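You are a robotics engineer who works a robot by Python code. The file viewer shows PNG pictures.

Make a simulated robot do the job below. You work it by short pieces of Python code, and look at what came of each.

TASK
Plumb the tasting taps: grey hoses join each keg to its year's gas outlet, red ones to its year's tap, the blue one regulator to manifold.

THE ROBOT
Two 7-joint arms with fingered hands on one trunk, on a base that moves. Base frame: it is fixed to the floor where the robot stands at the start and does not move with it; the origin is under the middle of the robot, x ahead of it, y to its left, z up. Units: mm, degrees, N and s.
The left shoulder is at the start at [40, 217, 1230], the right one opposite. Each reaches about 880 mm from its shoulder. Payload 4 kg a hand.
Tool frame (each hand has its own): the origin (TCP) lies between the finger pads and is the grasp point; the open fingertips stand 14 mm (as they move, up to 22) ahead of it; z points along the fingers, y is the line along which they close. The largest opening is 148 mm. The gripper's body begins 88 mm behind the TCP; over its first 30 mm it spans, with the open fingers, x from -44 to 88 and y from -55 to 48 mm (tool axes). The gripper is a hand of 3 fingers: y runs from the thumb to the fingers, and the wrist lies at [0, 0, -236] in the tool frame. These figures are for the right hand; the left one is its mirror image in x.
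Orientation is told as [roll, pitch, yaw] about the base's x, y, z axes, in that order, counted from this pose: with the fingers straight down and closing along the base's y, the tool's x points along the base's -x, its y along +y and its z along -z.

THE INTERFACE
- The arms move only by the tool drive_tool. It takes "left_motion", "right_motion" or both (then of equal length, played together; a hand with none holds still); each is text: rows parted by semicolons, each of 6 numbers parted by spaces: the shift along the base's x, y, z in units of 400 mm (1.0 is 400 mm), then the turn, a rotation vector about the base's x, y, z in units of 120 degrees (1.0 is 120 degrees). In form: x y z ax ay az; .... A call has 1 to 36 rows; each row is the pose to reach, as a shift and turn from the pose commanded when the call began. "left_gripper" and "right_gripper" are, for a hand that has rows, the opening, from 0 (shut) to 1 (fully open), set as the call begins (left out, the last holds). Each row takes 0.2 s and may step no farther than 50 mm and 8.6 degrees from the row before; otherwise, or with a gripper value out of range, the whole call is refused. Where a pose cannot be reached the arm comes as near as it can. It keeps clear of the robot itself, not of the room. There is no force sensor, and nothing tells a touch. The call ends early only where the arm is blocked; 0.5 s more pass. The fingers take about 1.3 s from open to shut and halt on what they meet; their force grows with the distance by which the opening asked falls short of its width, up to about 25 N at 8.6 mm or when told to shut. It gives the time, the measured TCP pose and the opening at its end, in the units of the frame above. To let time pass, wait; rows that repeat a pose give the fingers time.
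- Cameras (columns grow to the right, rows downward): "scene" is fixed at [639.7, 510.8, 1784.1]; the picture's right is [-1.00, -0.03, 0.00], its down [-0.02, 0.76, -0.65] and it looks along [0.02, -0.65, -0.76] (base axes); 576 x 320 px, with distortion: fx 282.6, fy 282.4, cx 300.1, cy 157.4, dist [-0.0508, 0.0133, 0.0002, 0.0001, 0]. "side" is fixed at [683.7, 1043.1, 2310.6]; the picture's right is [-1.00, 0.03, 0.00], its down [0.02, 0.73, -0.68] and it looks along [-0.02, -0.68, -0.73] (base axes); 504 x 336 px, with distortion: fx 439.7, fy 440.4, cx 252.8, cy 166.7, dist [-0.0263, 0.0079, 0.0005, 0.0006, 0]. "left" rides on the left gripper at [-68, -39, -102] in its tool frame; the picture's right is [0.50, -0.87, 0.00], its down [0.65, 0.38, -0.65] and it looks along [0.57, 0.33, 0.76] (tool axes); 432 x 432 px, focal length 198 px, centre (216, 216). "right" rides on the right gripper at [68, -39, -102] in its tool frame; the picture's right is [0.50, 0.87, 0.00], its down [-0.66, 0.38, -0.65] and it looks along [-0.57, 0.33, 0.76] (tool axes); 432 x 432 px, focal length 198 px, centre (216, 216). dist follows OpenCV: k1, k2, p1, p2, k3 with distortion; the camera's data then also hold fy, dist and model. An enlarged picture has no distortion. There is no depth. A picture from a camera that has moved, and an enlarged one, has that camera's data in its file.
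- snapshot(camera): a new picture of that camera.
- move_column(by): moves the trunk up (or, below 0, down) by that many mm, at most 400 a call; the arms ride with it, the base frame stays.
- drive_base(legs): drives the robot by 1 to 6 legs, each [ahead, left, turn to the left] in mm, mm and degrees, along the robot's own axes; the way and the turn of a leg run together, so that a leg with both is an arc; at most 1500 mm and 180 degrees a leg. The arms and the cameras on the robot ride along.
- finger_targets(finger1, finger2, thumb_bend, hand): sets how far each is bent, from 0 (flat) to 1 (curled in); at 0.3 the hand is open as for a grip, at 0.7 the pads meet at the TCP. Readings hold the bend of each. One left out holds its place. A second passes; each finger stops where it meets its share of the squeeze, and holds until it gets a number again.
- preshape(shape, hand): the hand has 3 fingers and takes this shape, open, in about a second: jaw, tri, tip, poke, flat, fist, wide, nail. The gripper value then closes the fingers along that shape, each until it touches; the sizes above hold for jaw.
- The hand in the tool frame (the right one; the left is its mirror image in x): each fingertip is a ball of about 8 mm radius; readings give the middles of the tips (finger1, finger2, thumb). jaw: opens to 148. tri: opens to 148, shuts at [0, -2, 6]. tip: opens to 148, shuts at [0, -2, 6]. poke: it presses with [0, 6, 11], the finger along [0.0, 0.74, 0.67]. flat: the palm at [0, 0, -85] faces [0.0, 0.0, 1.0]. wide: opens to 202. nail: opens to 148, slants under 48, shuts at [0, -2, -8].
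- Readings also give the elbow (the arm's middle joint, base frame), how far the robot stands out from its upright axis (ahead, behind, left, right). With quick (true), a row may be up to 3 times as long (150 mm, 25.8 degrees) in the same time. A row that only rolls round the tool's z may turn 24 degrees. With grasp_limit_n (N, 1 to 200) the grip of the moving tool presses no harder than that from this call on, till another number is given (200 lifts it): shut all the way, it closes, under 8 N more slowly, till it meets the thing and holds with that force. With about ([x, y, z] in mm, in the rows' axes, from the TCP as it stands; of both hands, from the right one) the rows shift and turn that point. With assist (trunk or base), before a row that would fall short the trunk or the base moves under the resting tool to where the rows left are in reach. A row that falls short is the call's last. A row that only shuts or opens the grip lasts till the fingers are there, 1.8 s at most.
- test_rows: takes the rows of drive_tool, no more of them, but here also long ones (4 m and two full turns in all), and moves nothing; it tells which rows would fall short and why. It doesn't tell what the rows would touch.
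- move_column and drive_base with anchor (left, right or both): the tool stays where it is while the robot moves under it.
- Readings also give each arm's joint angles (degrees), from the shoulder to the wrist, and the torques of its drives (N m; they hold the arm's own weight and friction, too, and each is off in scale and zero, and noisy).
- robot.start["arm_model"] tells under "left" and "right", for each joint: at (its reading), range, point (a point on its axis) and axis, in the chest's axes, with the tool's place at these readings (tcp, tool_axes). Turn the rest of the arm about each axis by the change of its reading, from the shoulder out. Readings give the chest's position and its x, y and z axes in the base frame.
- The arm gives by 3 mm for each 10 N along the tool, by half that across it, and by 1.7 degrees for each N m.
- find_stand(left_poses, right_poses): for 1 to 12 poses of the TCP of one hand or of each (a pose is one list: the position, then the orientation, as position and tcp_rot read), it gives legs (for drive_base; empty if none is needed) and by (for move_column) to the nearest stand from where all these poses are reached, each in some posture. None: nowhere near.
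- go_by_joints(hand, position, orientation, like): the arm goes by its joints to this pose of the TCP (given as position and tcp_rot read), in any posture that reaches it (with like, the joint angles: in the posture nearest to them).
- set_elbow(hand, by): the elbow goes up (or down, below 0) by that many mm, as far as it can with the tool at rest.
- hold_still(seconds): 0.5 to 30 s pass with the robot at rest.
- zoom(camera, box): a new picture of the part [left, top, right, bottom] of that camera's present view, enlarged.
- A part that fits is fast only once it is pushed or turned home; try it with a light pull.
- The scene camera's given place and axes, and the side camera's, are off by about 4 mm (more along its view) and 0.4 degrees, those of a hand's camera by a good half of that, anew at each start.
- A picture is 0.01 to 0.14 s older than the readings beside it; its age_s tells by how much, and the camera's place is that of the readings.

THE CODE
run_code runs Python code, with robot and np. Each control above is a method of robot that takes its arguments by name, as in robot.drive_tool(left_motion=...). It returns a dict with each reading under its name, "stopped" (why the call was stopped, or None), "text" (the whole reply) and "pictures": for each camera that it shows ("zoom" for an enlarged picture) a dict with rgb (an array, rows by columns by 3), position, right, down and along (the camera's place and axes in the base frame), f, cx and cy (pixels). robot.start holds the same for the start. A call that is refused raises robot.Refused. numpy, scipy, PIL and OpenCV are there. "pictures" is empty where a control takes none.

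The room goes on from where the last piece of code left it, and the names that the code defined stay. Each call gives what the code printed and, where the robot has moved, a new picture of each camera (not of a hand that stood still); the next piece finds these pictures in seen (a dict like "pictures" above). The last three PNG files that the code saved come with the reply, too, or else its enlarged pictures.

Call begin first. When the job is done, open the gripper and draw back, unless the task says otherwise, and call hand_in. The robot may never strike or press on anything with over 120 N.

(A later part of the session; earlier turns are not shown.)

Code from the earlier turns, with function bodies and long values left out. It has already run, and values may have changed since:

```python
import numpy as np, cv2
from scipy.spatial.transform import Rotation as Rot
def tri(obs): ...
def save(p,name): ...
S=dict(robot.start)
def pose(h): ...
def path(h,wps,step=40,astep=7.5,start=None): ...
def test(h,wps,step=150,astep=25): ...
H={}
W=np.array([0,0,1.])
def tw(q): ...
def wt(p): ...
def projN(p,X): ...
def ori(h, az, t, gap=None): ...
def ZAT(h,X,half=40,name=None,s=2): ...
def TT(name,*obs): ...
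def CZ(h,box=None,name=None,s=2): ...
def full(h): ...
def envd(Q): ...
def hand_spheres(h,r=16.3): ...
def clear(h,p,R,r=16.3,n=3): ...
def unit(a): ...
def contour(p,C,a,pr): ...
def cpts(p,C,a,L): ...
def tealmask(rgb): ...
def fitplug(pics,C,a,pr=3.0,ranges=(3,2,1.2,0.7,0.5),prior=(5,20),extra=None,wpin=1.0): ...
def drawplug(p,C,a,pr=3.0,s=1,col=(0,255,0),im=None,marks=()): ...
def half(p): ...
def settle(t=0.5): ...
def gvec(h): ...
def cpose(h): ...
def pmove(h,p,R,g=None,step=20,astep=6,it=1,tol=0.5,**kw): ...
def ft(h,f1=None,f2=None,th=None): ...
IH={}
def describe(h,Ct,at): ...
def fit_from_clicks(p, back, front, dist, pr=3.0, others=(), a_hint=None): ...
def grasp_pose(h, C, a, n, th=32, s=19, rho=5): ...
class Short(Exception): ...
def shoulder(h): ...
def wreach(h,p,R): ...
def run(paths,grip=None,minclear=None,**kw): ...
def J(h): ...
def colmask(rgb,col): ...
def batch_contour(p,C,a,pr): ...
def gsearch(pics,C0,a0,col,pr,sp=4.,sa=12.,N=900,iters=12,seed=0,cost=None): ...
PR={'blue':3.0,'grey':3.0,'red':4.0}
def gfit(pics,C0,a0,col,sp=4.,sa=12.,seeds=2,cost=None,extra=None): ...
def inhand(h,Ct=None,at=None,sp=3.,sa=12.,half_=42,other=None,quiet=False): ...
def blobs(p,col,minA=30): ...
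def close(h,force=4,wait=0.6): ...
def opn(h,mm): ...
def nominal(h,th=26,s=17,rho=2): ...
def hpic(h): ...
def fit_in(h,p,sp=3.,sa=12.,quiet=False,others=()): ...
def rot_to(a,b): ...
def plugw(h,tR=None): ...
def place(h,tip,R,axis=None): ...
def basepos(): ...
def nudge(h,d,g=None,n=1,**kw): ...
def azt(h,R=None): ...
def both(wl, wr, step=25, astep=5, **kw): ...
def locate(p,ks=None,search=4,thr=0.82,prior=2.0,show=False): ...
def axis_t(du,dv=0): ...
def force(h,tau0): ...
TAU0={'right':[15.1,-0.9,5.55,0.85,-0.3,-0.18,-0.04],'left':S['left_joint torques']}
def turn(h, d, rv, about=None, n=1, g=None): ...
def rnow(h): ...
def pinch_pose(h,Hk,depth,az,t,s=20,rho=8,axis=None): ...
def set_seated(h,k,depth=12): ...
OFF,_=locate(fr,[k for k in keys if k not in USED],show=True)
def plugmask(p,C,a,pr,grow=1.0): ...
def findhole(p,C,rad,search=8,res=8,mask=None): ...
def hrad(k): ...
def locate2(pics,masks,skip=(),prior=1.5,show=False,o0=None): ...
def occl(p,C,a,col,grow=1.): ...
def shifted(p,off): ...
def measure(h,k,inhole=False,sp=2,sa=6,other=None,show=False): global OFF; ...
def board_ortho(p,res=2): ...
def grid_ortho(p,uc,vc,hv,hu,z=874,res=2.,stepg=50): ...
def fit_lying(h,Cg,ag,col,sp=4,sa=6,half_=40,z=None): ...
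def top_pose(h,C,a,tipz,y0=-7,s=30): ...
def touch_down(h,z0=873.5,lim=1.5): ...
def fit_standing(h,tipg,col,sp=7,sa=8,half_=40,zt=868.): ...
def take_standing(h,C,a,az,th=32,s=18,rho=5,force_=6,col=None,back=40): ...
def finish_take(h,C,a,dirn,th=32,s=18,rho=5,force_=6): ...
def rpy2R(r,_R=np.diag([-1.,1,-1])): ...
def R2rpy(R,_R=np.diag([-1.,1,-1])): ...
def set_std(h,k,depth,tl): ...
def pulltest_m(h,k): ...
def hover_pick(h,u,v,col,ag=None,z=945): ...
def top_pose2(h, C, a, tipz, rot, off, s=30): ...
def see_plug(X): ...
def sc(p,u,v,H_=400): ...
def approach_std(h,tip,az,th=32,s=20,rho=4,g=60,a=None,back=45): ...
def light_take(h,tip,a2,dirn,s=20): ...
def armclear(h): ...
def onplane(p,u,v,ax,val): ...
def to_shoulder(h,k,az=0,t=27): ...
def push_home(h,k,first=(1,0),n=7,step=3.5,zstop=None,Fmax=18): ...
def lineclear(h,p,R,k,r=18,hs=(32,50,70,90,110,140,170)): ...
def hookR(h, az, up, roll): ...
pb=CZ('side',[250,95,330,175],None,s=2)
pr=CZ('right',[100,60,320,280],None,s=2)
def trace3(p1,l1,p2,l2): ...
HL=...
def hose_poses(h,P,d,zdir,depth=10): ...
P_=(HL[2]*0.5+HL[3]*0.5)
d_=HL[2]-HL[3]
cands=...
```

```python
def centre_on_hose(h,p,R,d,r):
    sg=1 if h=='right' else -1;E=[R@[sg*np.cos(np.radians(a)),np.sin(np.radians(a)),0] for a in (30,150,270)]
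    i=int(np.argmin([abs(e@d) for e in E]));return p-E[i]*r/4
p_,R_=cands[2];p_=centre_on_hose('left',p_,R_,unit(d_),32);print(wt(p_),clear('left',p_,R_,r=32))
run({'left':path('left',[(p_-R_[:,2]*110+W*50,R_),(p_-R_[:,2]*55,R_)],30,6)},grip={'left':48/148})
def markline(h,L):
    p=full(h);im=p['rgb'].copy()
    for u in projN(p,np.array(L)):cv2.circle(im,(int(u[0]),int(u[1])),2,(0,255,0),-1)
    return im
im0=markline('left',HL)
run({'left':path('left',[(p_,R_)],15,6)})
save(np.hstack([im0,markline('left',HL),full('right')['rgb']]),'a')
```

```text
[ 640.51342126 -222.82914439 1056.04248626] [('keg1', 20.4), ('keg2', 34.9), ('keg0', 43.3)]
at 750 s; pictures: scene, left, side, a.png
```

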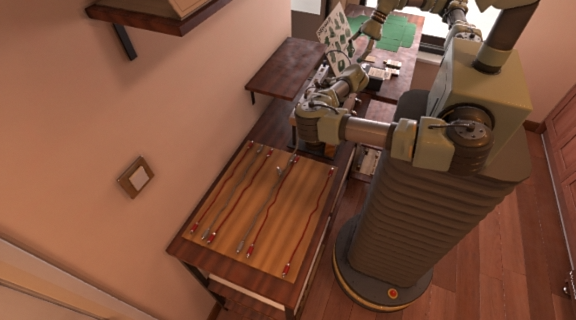

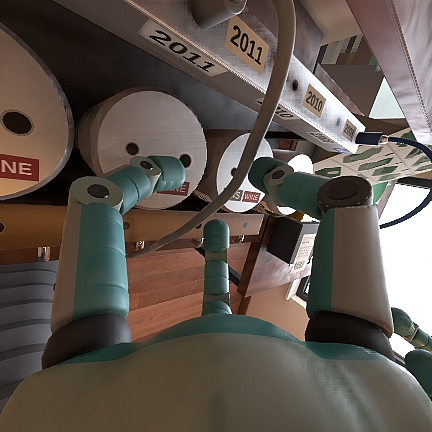

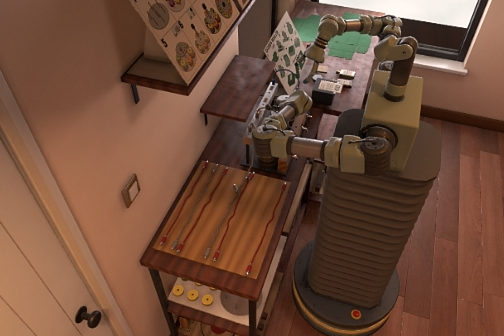

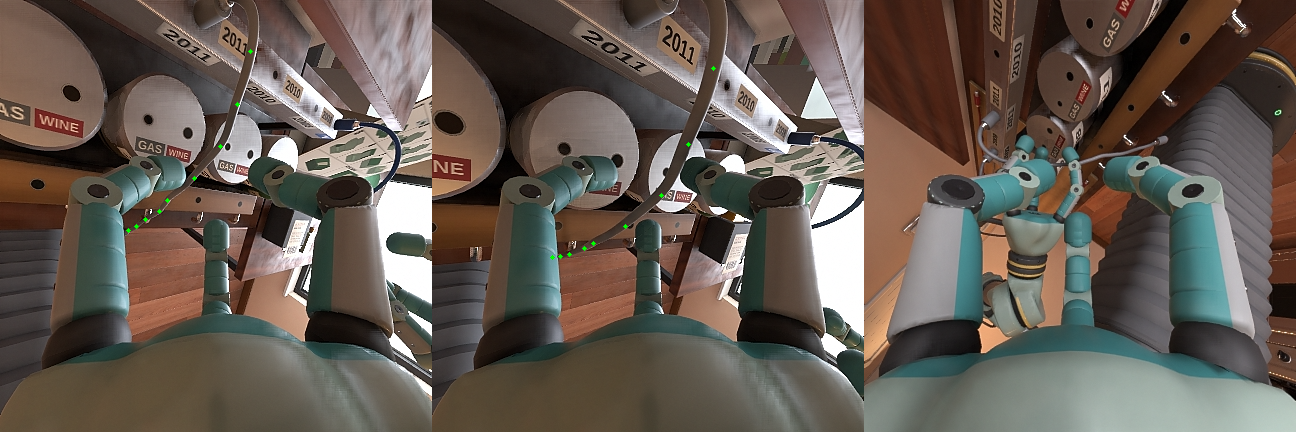

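```python
close('left',5,0.5)
im0=full('left')['rgb']
Rq=R_.copy()
run({'left':path('left',[(tw([625,-205,1110]),Rq),(tw([610,-195,1180]),Rq),(tw([605,-190,1235]),Rq)],12,5)});settle(1.0)
save(np.hstack([im0,full('left')['rgb'],full('right')['rgb']]),'a');CZ('side',[230,60,360,190],'b',s=1.3)
```

```text
gap 0.0 [[-7.6, 3.8, 6.8], [4.8, 4.1, 7.4], [-0.2, -7.2, 6.8]]
at 759 s; pictures: scene, left, side, a.png, b.png
```

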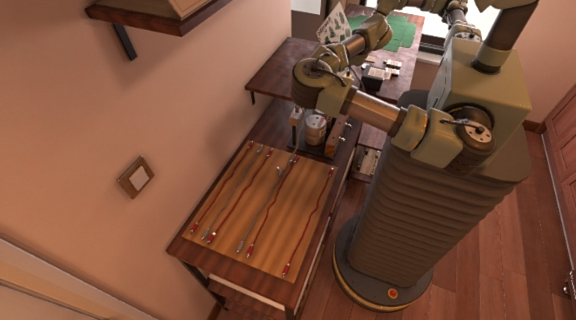

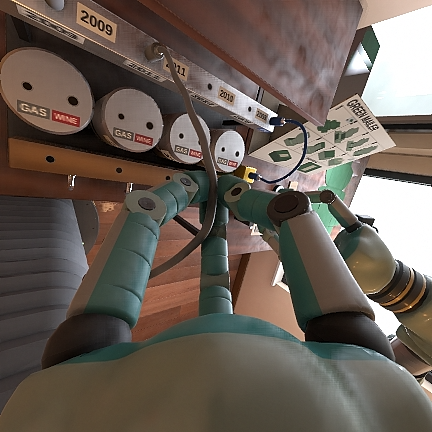

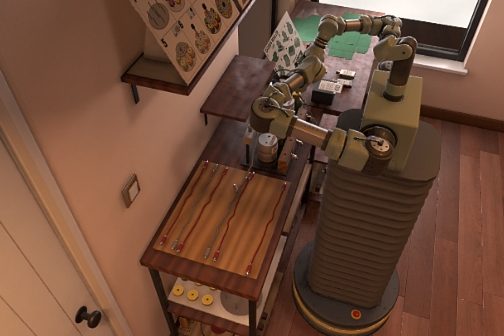

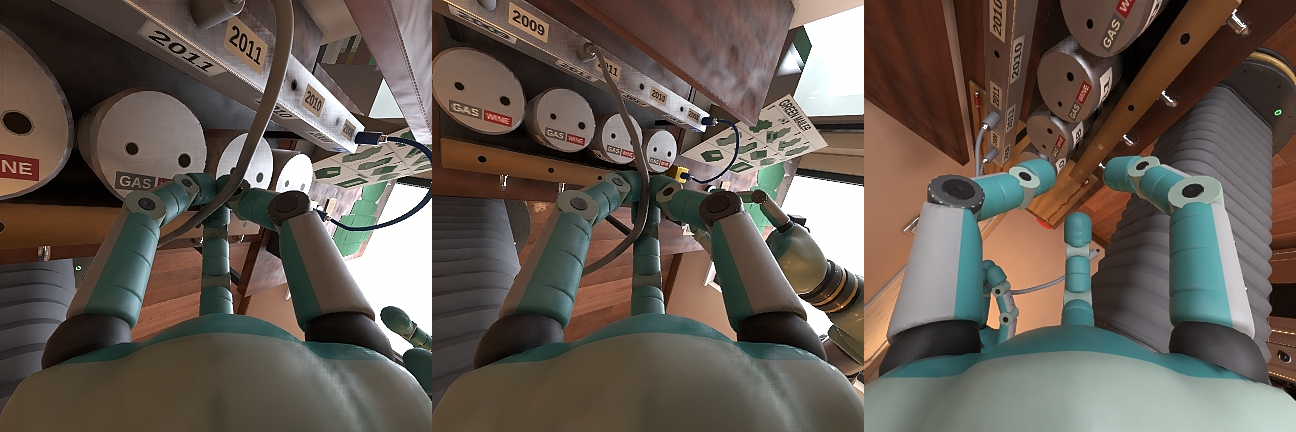

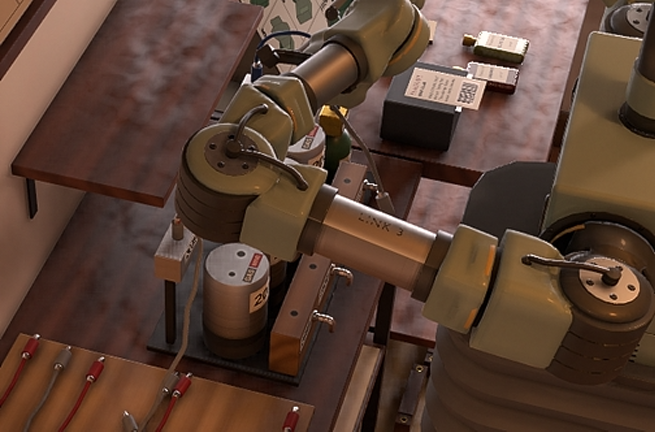

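```python
settle(2)
pr=CZ('right',[170,190,290,310],None,s=1);pb=CZ('side',[280,95,330,145],None,s=1);pa=CZ('scene',[330,80,390,140],None,s=1)
save(pr,'a');save(pb,'b');save(pa,'c')
```

```text
at 762 s; pictures: scene, side, a.png, b.png, c.png
```

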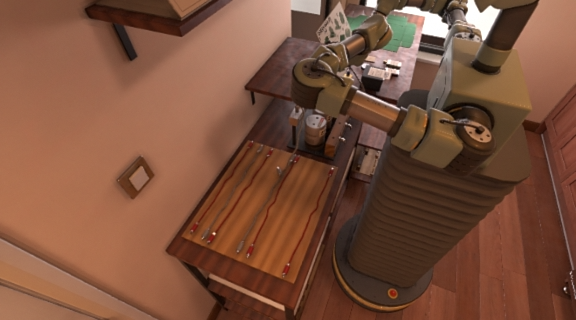

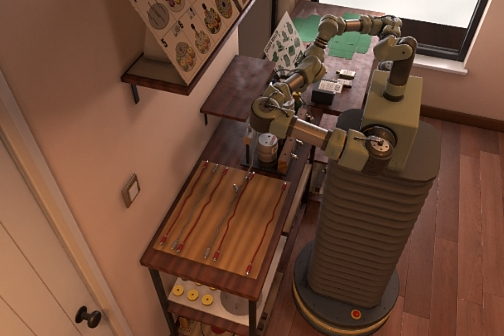

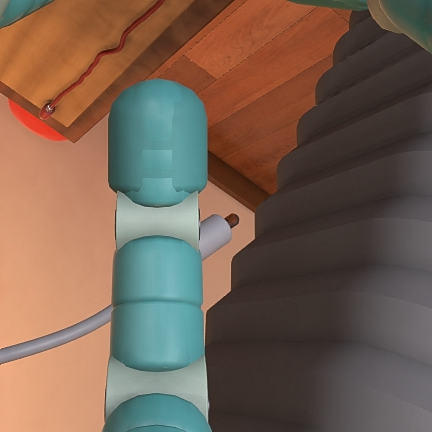

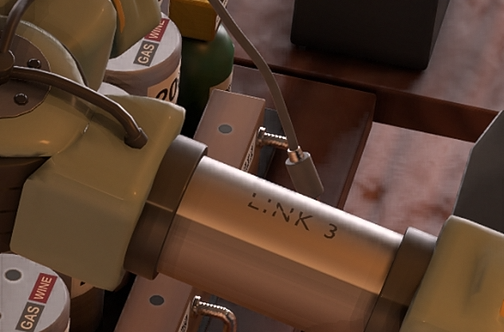

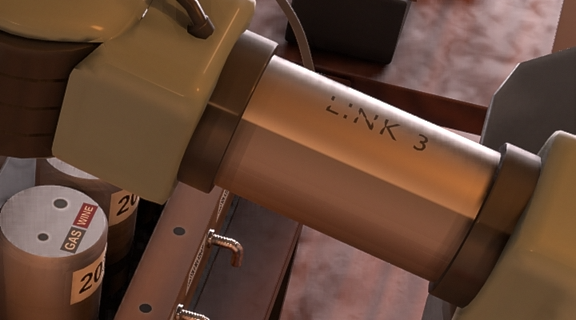

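```python
X=TT('plug',(pr,209,236),(pb,305,173))
a0=unit(tw([-0.35,0,-0.93]));C_,a_,n_=gfit([pr,pb],X+13*a0,a0,'grey',4,10);print(wt(C_).round(1),wt(a_).round(2),n_)
save(np.hstack([drawplug(pr,C_,a_,PR['grey']),cv2.resize(drawplug(pb,C_,a_,PR['grey']),(648,432))]),'a')
dirn=tw([np.cos(np.radians(80)),np.sin(np.radians(80)),0]);pg,Rg,ng=grasp_pose('right',C_,a_,dirn,th=28,s=19,rho=4)
print(wt(pg).round(),azt('right',Rg),clear('right',pg,Rg,r=30))
def handgap(pr_,Rr_,pl_=None,Rl_=None,rr=20,rl=12):
    if pl_ is None:pl_,Rl_=pose('left')
    a=hand_spheres('right',rr);b=hand_spheres('left',rl);A=a[:,:3]@Rr_.T+pr_;B=b[:,:3]@Rl_.T+pl_
    return round(float((np.linalg.norm(A[:,None]-B[None],axis=2)-a[:,3][:,None]-b[:,3][None]).min()))
print(handgap(pg,Rg));print(test('right',[(pg-70*ng+W*20,Rg),(pg,Rg)])[:200])
```

```text
plug [ 485.  -156.6 1118.4] [0.4, 0.4]
[ 479.9 -153.7 1109. ] [-0.37 -0.1  -0.93] (38.7, [12, 30])
[ 487. -158. 1129.] (np.float64(73.3), np.float64(17.5), np.float64(21.3)) [('keg0', 147.5), ('keg1', 148.5), ('keg2', 166.7)]
-21
every row is in reach
right fingertips at the last pose, as now bent (base frame): [[385.0, -333.0, 1115.0], [390.0, -292.0, 1135.0], [424.0, -313.0, 1120.0]]
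at 762 s; pictures: scene, side, a.png
```

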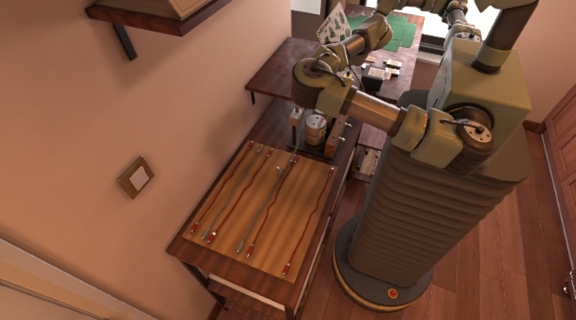

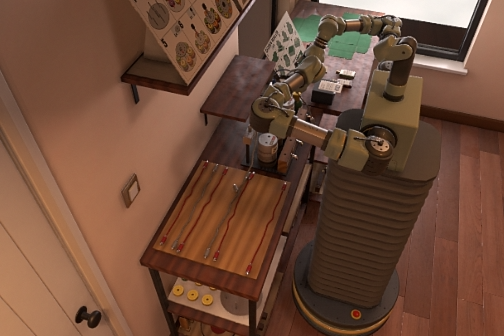

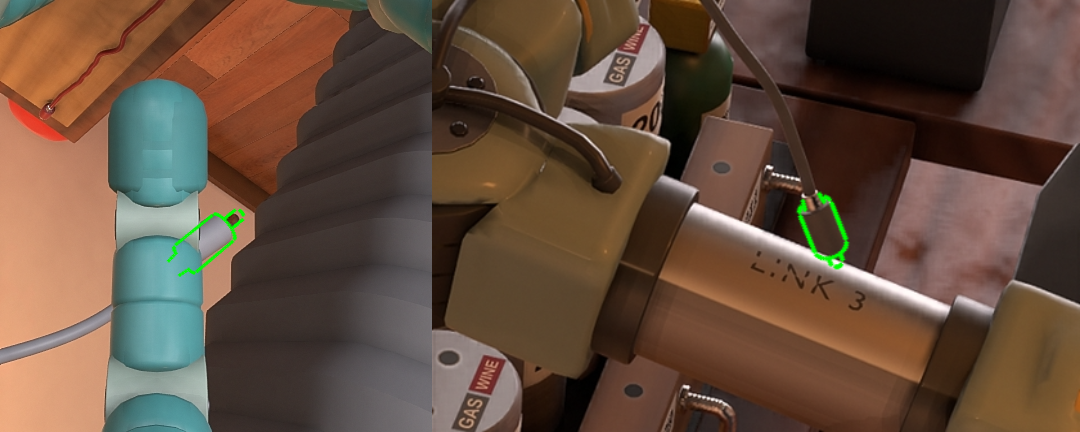

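```python
pl_,Rl_=pose('left');zt=unit(tw([0.05,-0.8,-0.6]));Rz=Rot.from_rotvec(np.radians(-25)*W).as_matrix()@Rl_;Rn=rot_to(Rz[:,2],zt)@Rz
pn=tw([610,-185,1245])
for az_ in (20,45,70,90):
    dirn=tw([np.cos(np.radians(az_)),np.sin(np.radians(az_)),0]);pg,Rg,ng=grasp_pose('right',tw([500,-165,1105]),unit(tw([-.3,0,-.95])),dirn,th=30,s=19,rho=4);print(az_,handgap(pg,Rg,pn,Rn))
print(test('left',[(pn,Rn)])[:100])
run({'left':path('left',[(pn,Rn)],10,3)});settle(3)
pr=full('right');pb=CZ('side',[260,75,340,155],None,s=1);save(np.hstack([pr['rgb'],full('left')['rgb']]),'a');save(pb,'b')
```

```text
20 41
45 42
70 30
90 18
every row is in reach
left fingertips at the last pose, as now bent (base frame): [[513.0, -386.0, 1
at 768 s; pictures: scene, left, side, a.png, b.png
```

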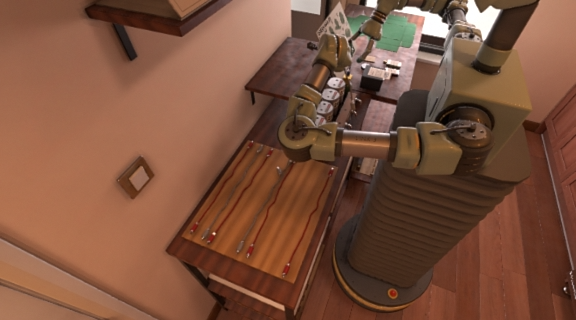

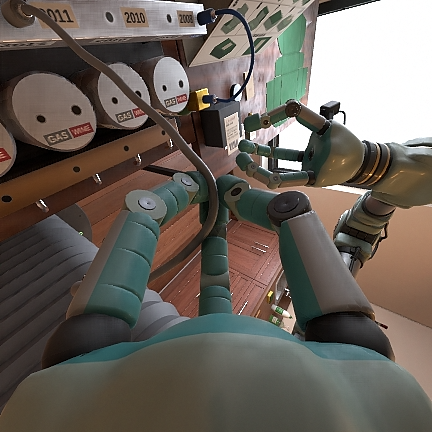

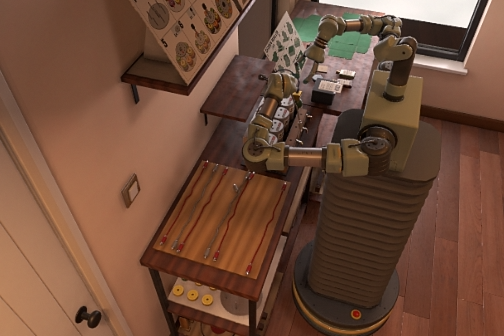

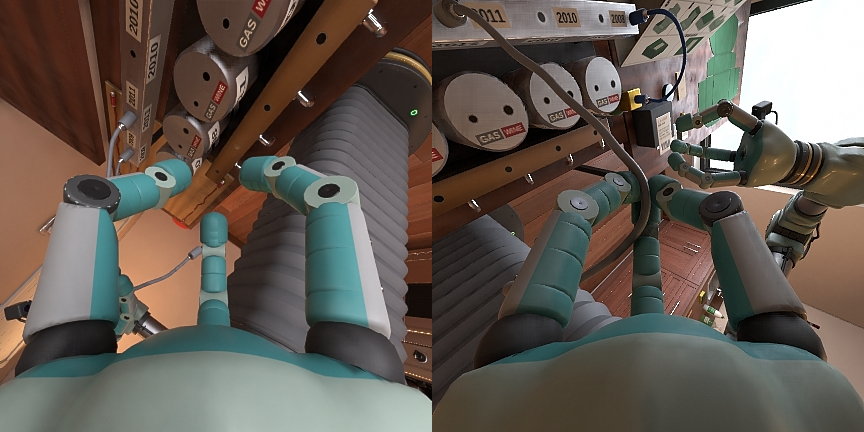

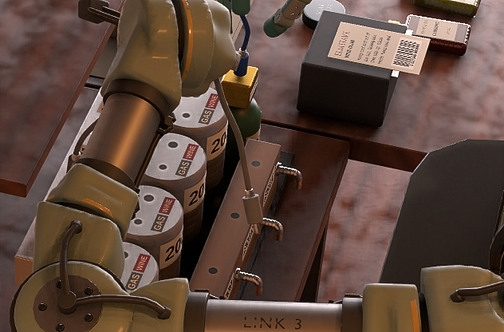

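```python
pr=CZ('right',[155,210,235,290],None,s=1);pb=CZ('side',[285,108,315,138],None,s=1)
X=TT('plug',(full('right'),197,251),(CZ('side',[260,75,340,155],None,s=1),253,208))
a0=unit(tw([-0.2,0.1,-0.95]));C_,a_,n_=gfit([pr,pb],X+13*a0,a0,'grey',4,14);print(wt(C_).round(1),wt(a_).round(2),n_)
save(np.hstack([drawplug(pr,C_,a_,PR['grey']),cv2.resize(drawplug(pb,C_,a_,PR['grey']),(648,432))]),'a')
for az_ in (0,20,45,70):
    dirn=tw([np.cos(np.radians(az_)),np.sin(np.radians(az_)),0]);pg,Rg,ng=grasp_pose('right',C_,a_,dirn,th=30,s=19,rho=4);print(az_,handgap(pg,Rg),np.round(azt('right',Rg)),test('right',[(pg-70*ng+W*10,Rg),(pg,Rg)])[:60])
```

```text
plug [ 526.5 -105.8 1127.4] [0.5, 0.5]
[ 522.4  -95.1 1119.2] [-0.35  0.38 -0.86] (45.2, [45, 24])
0 7 [-4.  9. 24.] right hand would fall short: row 2, 3, 4 (row 2: joint 4 at 
20 10 [11. 16. 30.] right hand would fall short: row 2, 3 (row 2: joint 4 at its
45 14 [28. 26. 35.] right hand would fall short: row 2, 3 (row 2: joint 4 at its
70 10 [46. 38. 36.] every row is in reach
right fingertips at the last pose, as
at 768 s; pictures: scene, side, a.png
```

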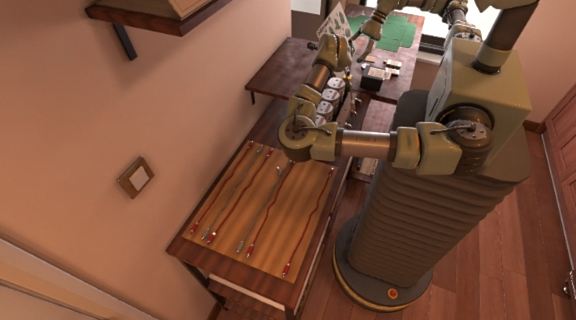

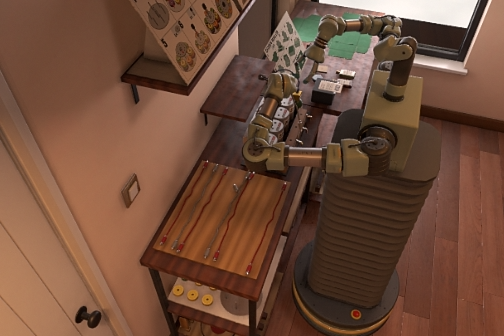

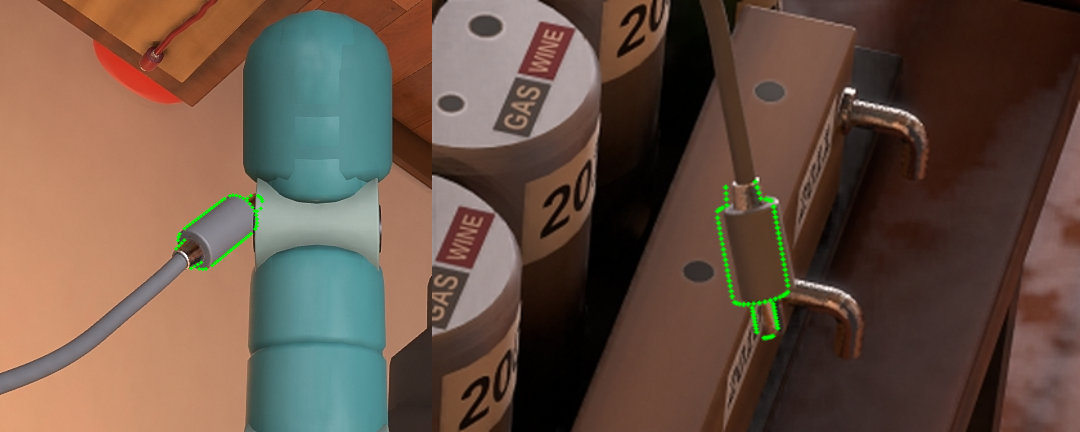

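```python
run({'right':path('right',[(tw([520,-420,1130]),ori('right',60,25))],25,6)})
pl_,Rl_=pose('left');Rn=Rot.from_rotvec(np.radians(10)*W).as_matrix()@Rl_;Rn=rot_to(Rn[:,2],unit(tw([0.15,-0.68,-0.72])))@Rn
pn=tw([630,-290,1232]);print(wreach('left',pn,Rn),handgap(*pose('right'),pn,Rn))
run({'left':path('left',[(pn,Rn)],10,3)});settle(3)
pr=full('right');pb=CZ('side',[260,65,340,145],None,s=1);save(np.hstack([pr['rgb'],full('left')['rgb']]),'a');save(pb,'b')
```

```text
491.94692175096384 143
at 775 s; pictures: scene, right, left, side, a.png, b.png
```

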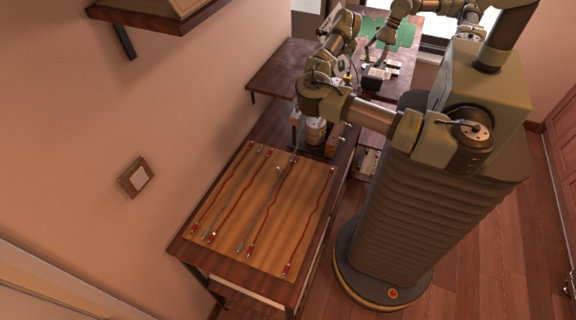

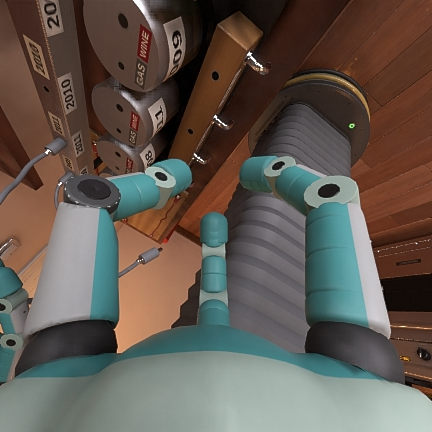

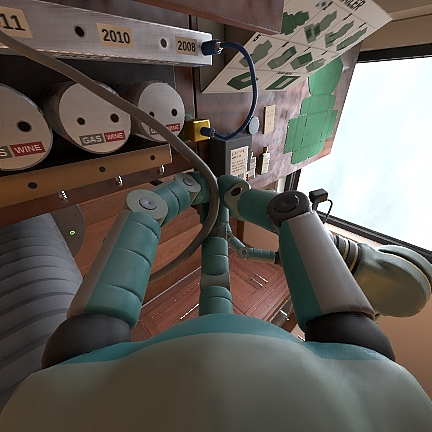

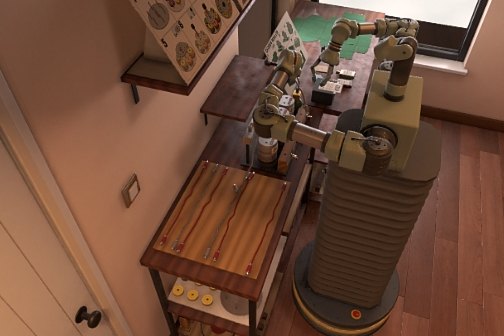

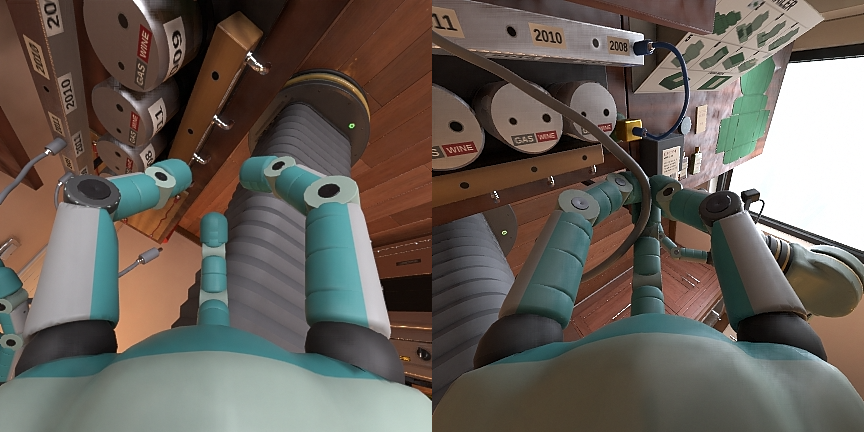

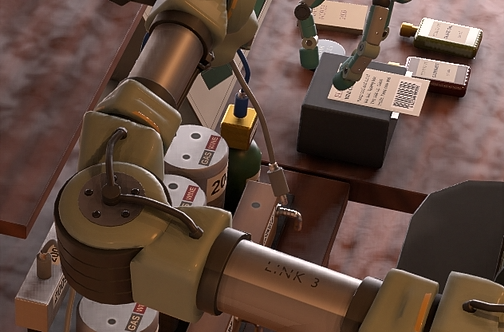

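```python
X=TT('plug',(pr,149,255),(pb,279,181))
def fit_hang(X,a0,cams=('right','side'),col='grey',sa=14):
    pics=[ZAT(c,X,{'side':15,'scene':18}.get(c,40),None,s=1) for c in cams]
    C,a,n=gfit(pics,X+13*a0,a0,col,4,sa);print(wt(C).round(1),wt(a).round(2),n)
    save(np.hstack([cv2.resize(drawplug(p,C,a,PR[col]),(p['rgb'].shape[1]*400//p['rgb'].shape[0],400)) for p in pics]),'a');return C,a
C_,a_=fit_hang(X,unit(tw([-0.3,0.1,-0.95])))
for az_ in (0,20,45,70,90):
    dirn=tw([np.cos(np.radians(az_)),np.sin(np.radians(az_)),0]);pg,Rg,ng=grasp_pose('right',C_,a_,dirn,th=30,s=19,rho=4);print(az_,handgap(pg,Rg),np.round(azt('right',Rg)),test('right',[(pg-70*ng+W*10,Rg),(pg,Rg)])[:60])
```

```text
plug [ 527.5 -214.5 1127.9] [0.9, 0.9]
[ 522.  -210.  1117.6] [-0.44  0.28 -0.85] (82.9, [63, 38])
0 8 [-1.  4. 18.] right hand would fall short: row 2, 3, 4 (row 2: joint 4 at 
20 5 [15. 10. 26.] right hand would fall short: row 2 (row 2: joint 4 at its en
45 5 [32. 20. 33.] every row is in reach
right fingertips at the last pose, as 
70 4 [49. 31. 37.] every row is in reach
right fingertips at the last pose, as 
90 -2 [64. 40. 37.] every row is in reach
right fingertips at the last pose, as
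at 775 s; pictures: scene, side, a.png
```

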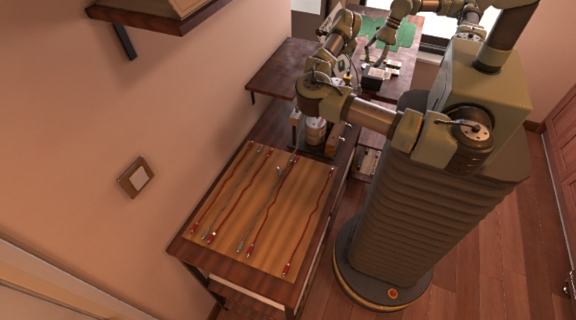

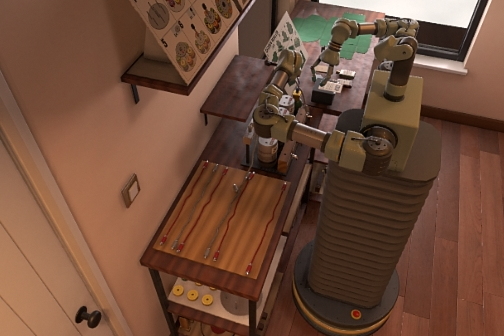

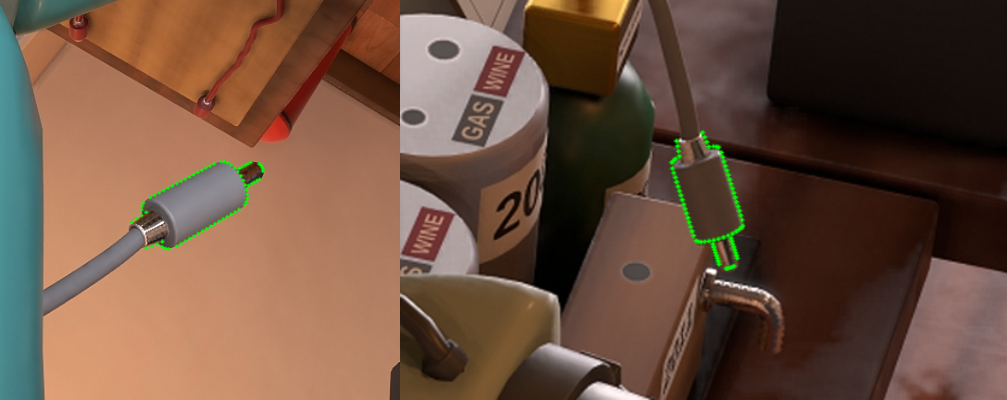

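```python
def handgap2(pr_,Rr_,rr=20,rl=10):
    pl_,Rl_=pose('left');a=hand_spheres('right',rr);b=hand_spheres('left',rl);A=a[:,:3]@Rr_.T+pr_;B=b[:,:3]@Rl_.T+pl_
    D=np.linalg.norm(A[:,None]-B[None],axis=2)-a[:,3][:,None]-b[:,3][None];i,j=np.unravel_index(D.argmin(),D.shape)
    return round(float(D.min())),a[i].round().tolist(),b[j].round().tolist()
for th_ in (30,38):
  for az_ in (-20,0,20,35,50,70):
    dirn=tw([np.cos(np.radians(az_)),np.sin(np.radians(az_)),0]);pg,Rg,ng=grasp_pose('right',C_,a_,dirn,th=th_,s=20,rho=4);print(th_,az_,handgap2(pg,Rg),round(wreach('right',pg,Rg)))
```

```text
30 -20 (6, [0.0, 0.0, -165.0, 36.0], [26.0, 15.0, -110.0, 24.0]) 291
30 0 (8, [0.0, 0.0, -125.0, 42.0], [38.0, 22.0, -55.0, 11.0]) 285
30 20 (6, [0.0, 0.0, -125.0, 42.0], [40.0, 23.0, -39.0, 11.0]) 300
30 35 (5, [0.0, 0.0, -125.0, 42.0], [40.0, 23.0, -39.0, 11.0]) 318
30 50 (5, [0.0, 0.0, -125.0, 42.0], [40.0, 23.0, -39.0, 11.0]) 340
30 70 (4, [0.0, 0.0, -125.0, 42.0], [29.0, 17.0, -20.0, 10.0]) 373
38 -20 (25, [0.0, 0.0, -125.0, 42.0], [35.0, 20.0, -71.0, 12.0]) 260
38 0 (27, [0.0, 0.0, -125.0, 42.0], [40.0, 23.0, -39.0, 11.0]) 252
38 20 (24, [0.0, 0.0, -125.0, 42.0], [40.0, 23.0, -39.0, 11.0]) 271
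38 35 (23, [0.0, 0.0, -125.0, 42.0], [40.0, 23.0, -39.0, 11.0]) 296
38 50 (24, [0.0, 0.0, -125.0, 42.0], [40.0, 23.0, -39.0, 11.0]) 324
38 70 (22, [0.0, 0.0, -125.0, 42.0], [29.0, 17.0, -20.0, 10.0]) 365
at 775 s; pictures: none, as the robot has not moved
```

```python
h='right'
def approach_hang(h,C,a,az,th=32,s=20,rho=4,g=46,back=50):
    dirn=tw([np.cos(np.radians(az)),np.sin(np.radians(az)),0]);pg,Rg,ng=grasp_pose(h,C,a,dirn,th=th,s=s,rho=rho);cpose(h)
    run({h:path(h,[(pg-(back+25)*ng-a*10,Rg),(pg-back*ng-a*5,Rg)],22,6)},grip={h:g/148})
    run({h:path(h,[(pg-6*ng,Rg)],12,6)});settle(0.5)
    t,R=cpose(h);IH[h]=(R.T@(C-t),R.T@a);im=fit_in(h,hpic(h),4,10);return dirn,im
dirn,im=approach_hang(h,C_,a_,60,th=37,s=21);save(np.hstack([im,full('right')['rgb']]),'a');print([wt(x).round(2) for x in plugw(h)])
```

```text
(48.6, [63]) right theta 38.1 side 0.7 s [-5.1 24.4 24.6] d [34.2 27.1 26.8] rho 12.7 lat 0.3 tip [ 8.   3.8 33.4]
[array([ 517.07, -207.  , 1106.82]), array([-0.45,  0.26, -0.86])]
at 780 s; pictures: scene, right, side, a.png
```

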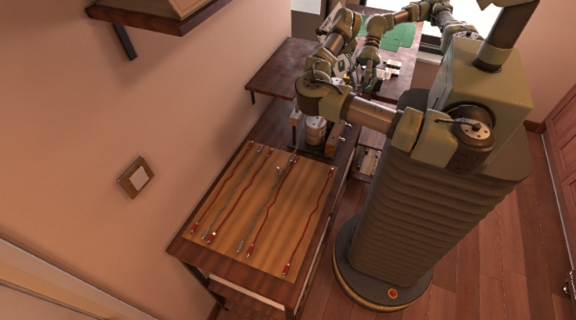

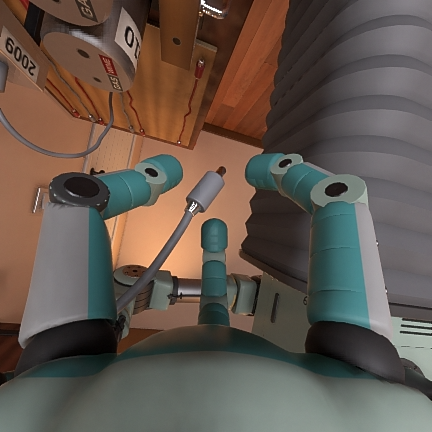

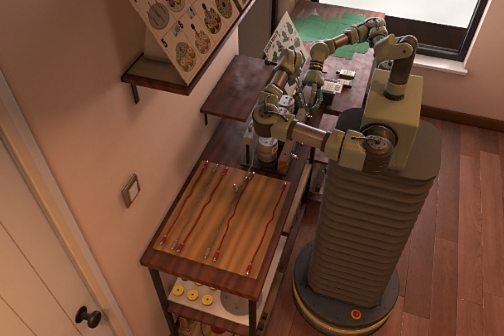

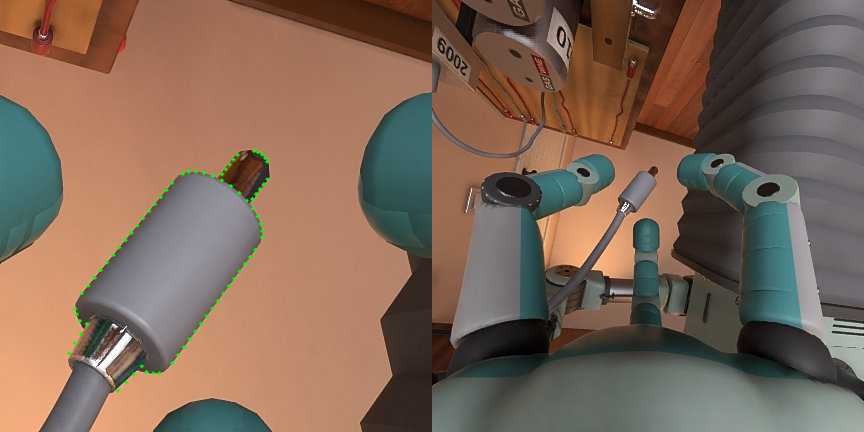

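```python
def firm_take(h,dirn,th=32,s=19.5,rho=3.5,F=14):
    tip,a=plugw(h,cpose(h));C=tip-12*a
    pg,_,ng=grasp_pose(h,C,a,dirn,th=th,s=s,rho=rho);t,R=cpose(h);nudge(h,pg-t,g=26/148,grasp_limit_n=6)
    t,R=cpose(h);IH[h]=(R.T@(C-t),R.T@a);im0=fit_in(h,hpic(h),3,10)
    close(h,6,0.5);IH[h]=nominal(h,22,17,2);im1=fit_in(h,hpic(h),3,12)
    close(h,F,0.5);im2=fit_in(h,hpic(h),3,12)
    return np.hstack([im0,im1,im2])
save(firm_take(h,dirn,th=38),'a')
```

```text
(45.5, [63]) right theta 37.8 side 0.9 s [-0.1 21.  21.8] d [21.4 20.1 21.4] rho 4.0 lat -0.2 tip [12.1  6.7 29. ]
gap 16.6 [[12.4, 6.8, 5.2], [-11.9, 7.7, 4.7], [0.0, -14.3, 5.5]]
(29.8, [29]) right theta 28.2 side 0.1 s [10.5 20.7 20.2] d [14.8 12.9 13.2] rho 2.2 lat -0.1 tip [10.1  5.9 32. ]
gap 16.2 [[10.5, 6.4, 4.3], [-12.2, 6.2, 5.1], [0.0, -14.3, 5.5]]
(28.1, [26]) right theta 25.1 side -0.7 s [12.3 19.8 19.6] d [13.8 12.5 13. ] rho 2.1 lat 0.1 tip [ 8.7  5.2 32.1]
at 785 s; pictures: scene, right, side, a.png
```

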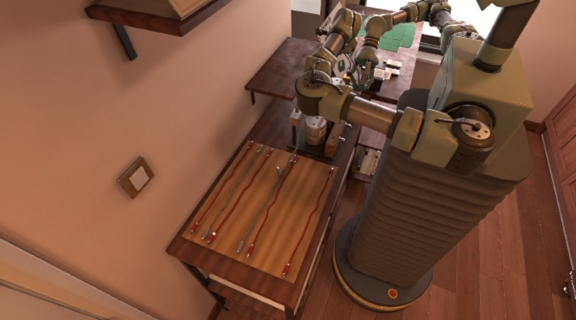

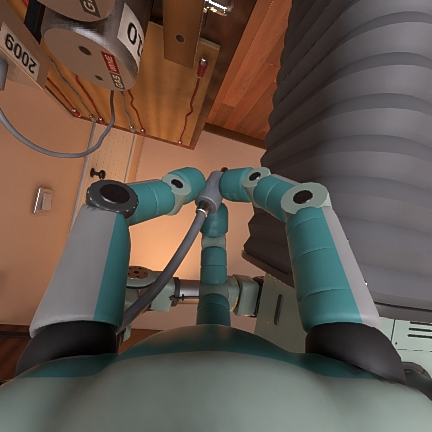

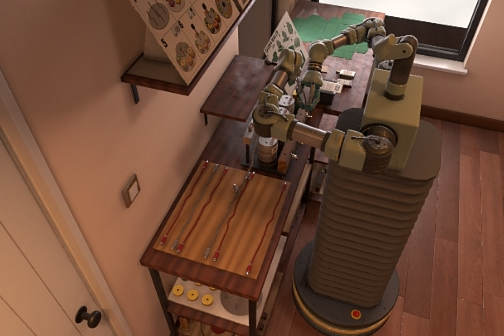

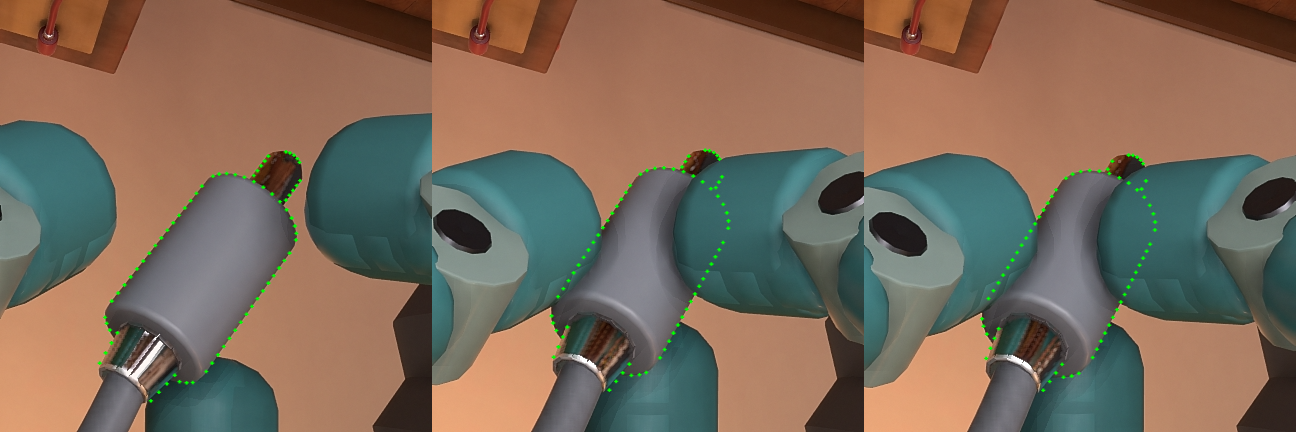

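```python
pl_,Rl_=pose('left')
run({'left':path('left',[(pl_+tw([25,25,-5]),None)],12,3)})
opn('left',100);settle(0.5);im0=full('left')['rgb']
pl_,Rl_=pose('left')
run({'left':path('left',[(pl_-Rl_[:,2]*45+tw([0,15,-15]),None),(pl_-Rl_[:,2]*110+tw([0,50,-20]),None)],12,3)});settle(0.5)
im=fit_in('right',hpic('right'),3,12)
save(np.hstack([im0,full('left')['rgb'],im]),'a')
```

```text
(27.2, [24]) right theta 23.7 side -0.9 s [11.5 20.  19.9] d [14.3 12.5 12.7] rho 2.5 lat 0.3 tip [ 7.9  4.8 32.9]
at 794 s; pictures: scene, left, side, a.png
```

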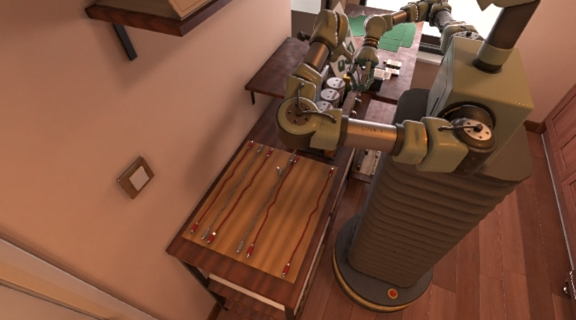

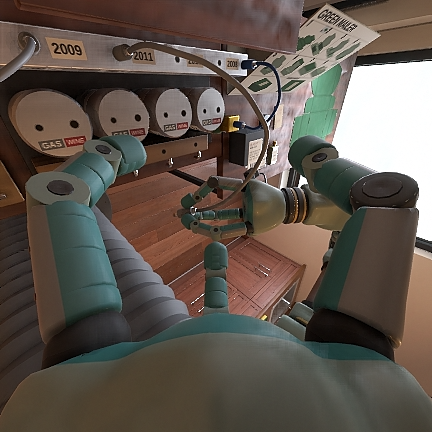

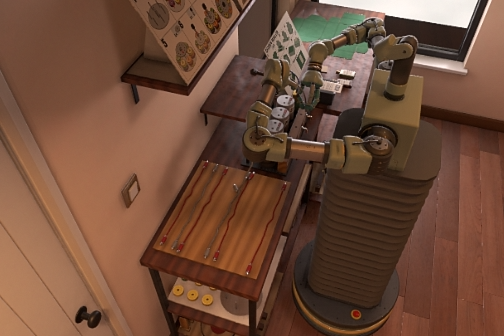

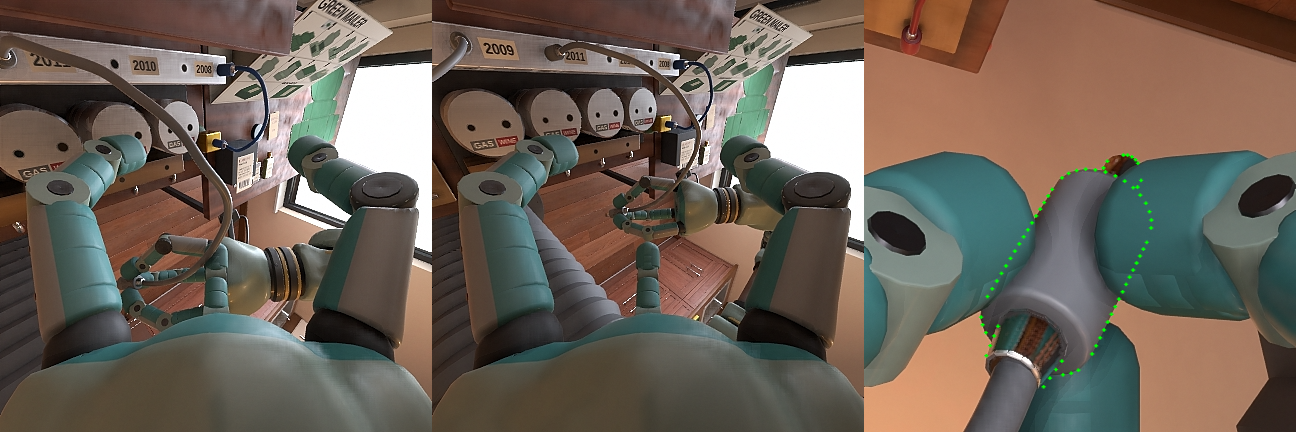

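```python
run({'left':path('left',[(tw([640,-50,1300]),None),(tw([560,230,1230]),ori('left',-70,25))],30,6)},grip={'left':40/148})
k='K2g'
pM,RM=place(h,H[k]+tw([0,0,12]),ori(h,25,23),axis_t(0));print(azt(h,RM),clear(h,pM,RM),wreach(h,pM,RM))
run({h:path(h,[(tw([590,-250,1120]),Rot.from_rotvec(Rot.from_matrix(RM@pose(h)[1].T).as_rotvec()*0.6).as_matrix()@pose(h)[1]),(pM+W*25,RM),(pM,RM)],14,4)})
settle(0.5);TAU0[h]=S[h+'_joint torques']
e,tl,im=measure(h,k,sa=10);save(im,'a')
```

```text
(np.float64(25.4), np.float64(23.7), np.float64(-1.0)) [('keg2', 25.2), ('keg1', 38.0), ('man', 46.4)] 352.2253430441391
t 803 (23.8, [26]) tip-hole [ 0.6  0.1 12. ] tilt [ 5.7 -0.8] off [ 1.1 -0.7  0.1] 7 True tcp [ 655.3 -272.4 1056. ] F [0. 0. 0.]
right theta 19.0 side 2.1 s [13.4 20.6 19.7] d [14.1 12.6 13.8] rho 1.4 lat -0.0 tip [ 7.6  3.2 33.7]
at 803 s; pictures: scene, right, left, side, a.png
```

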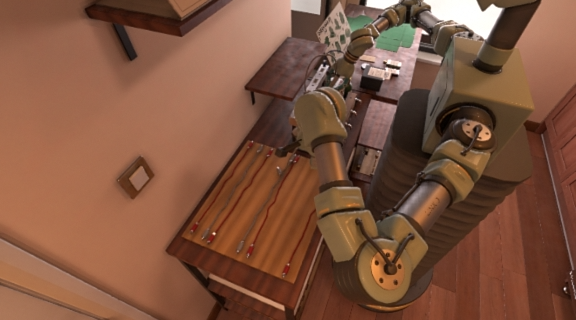

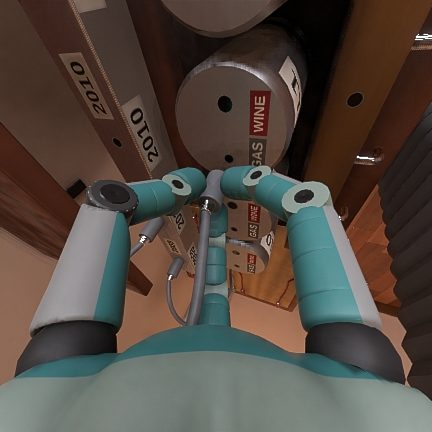

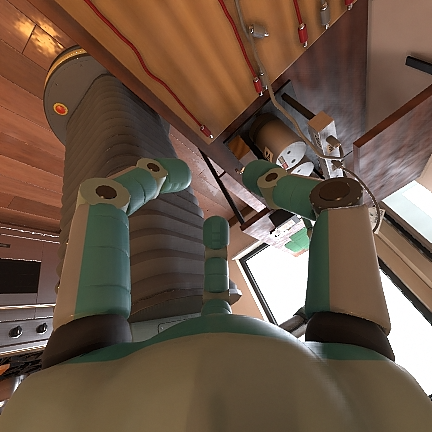

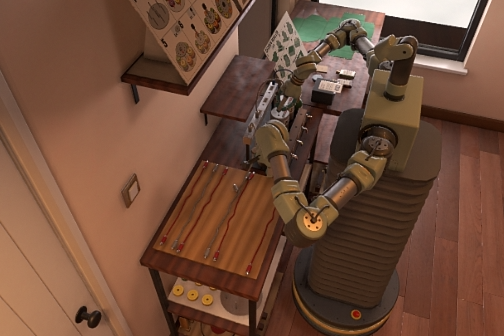

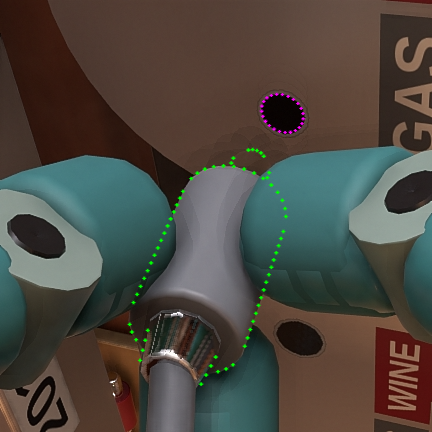

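```python
def align(h,k,dz=3.,lean=(0,0)):
    t,R=cpose(h);p_,R_=place(h,H[k]+OFF+W*dz,R,axis_t(*lean));pmove(h,p_,R_,step=6,astep=3,it=0)
    return measure(h,k,sa=6)
e,tl,im=align(h,k);save(np.hstack([im,ZAT(h,plugw(h)[0],22,None,s=1)['rgb']]),'a')
```

```text
t 804 (28.0, [27]) tip-hole [ 1.2 -0.3  2.1] tilt [ 1.  -0.4] off [ 0.6 -0.7  0.3] 6 False tcp [ 658.8 -273.3 1047. ] F [ 0.6  0.4 -1.3]
right theta 18.3 side 2.6 s [13.9 21.  19.8] d [14.3 12.3 14. ] rho 1.5 lat -0.3 tip [ 7.3  3.  34.2]
at 807 s; pictures: scene, right, side, a.png
```

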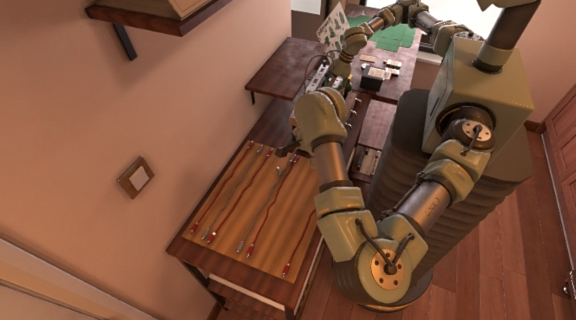

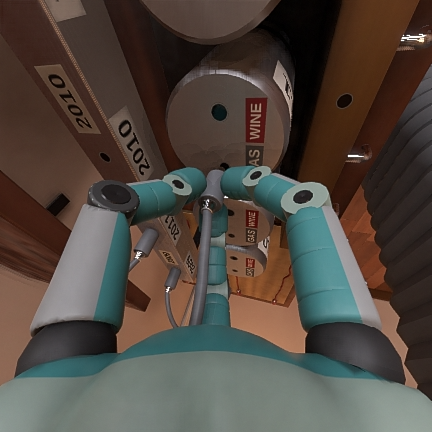

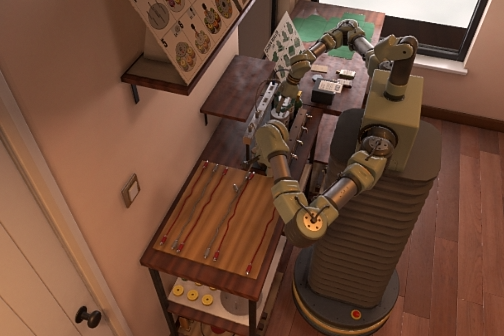

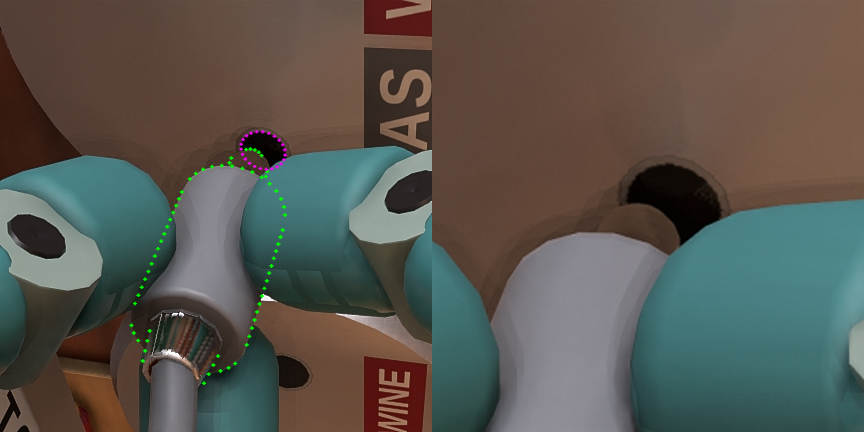

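```python
def enter(h,k,e,d=3.5):
    nudge(h,tw([-e[0],-e[1],0]));TAU0[h]=S[h+'_joint torques']
    nudge(h,tw([0,0,-e[2]-d]),n=2)
    return measure(h,k,True,sa=6)
e,tl,im=enter(h,k,e);save(im,'a')
```

```text
t 810 (25.3, [25]) tip-hole [ 0.2  0.1 -2.6] tilt [2.5 2.1] off [ 0.9 -1.   0.2] 6 False tcp [ 657.6 -273.3 1041.5] F [-1.8 -0.1  1.2]
right theta 15.9 side 0.9 s [13.8 19.  19.2] d [13.5 11.1 13.9] rho 0.6 lat 0.3 tip [ 6.7  3.  33.6]
at 810 s; pictures: scene, right, side, a.png
```

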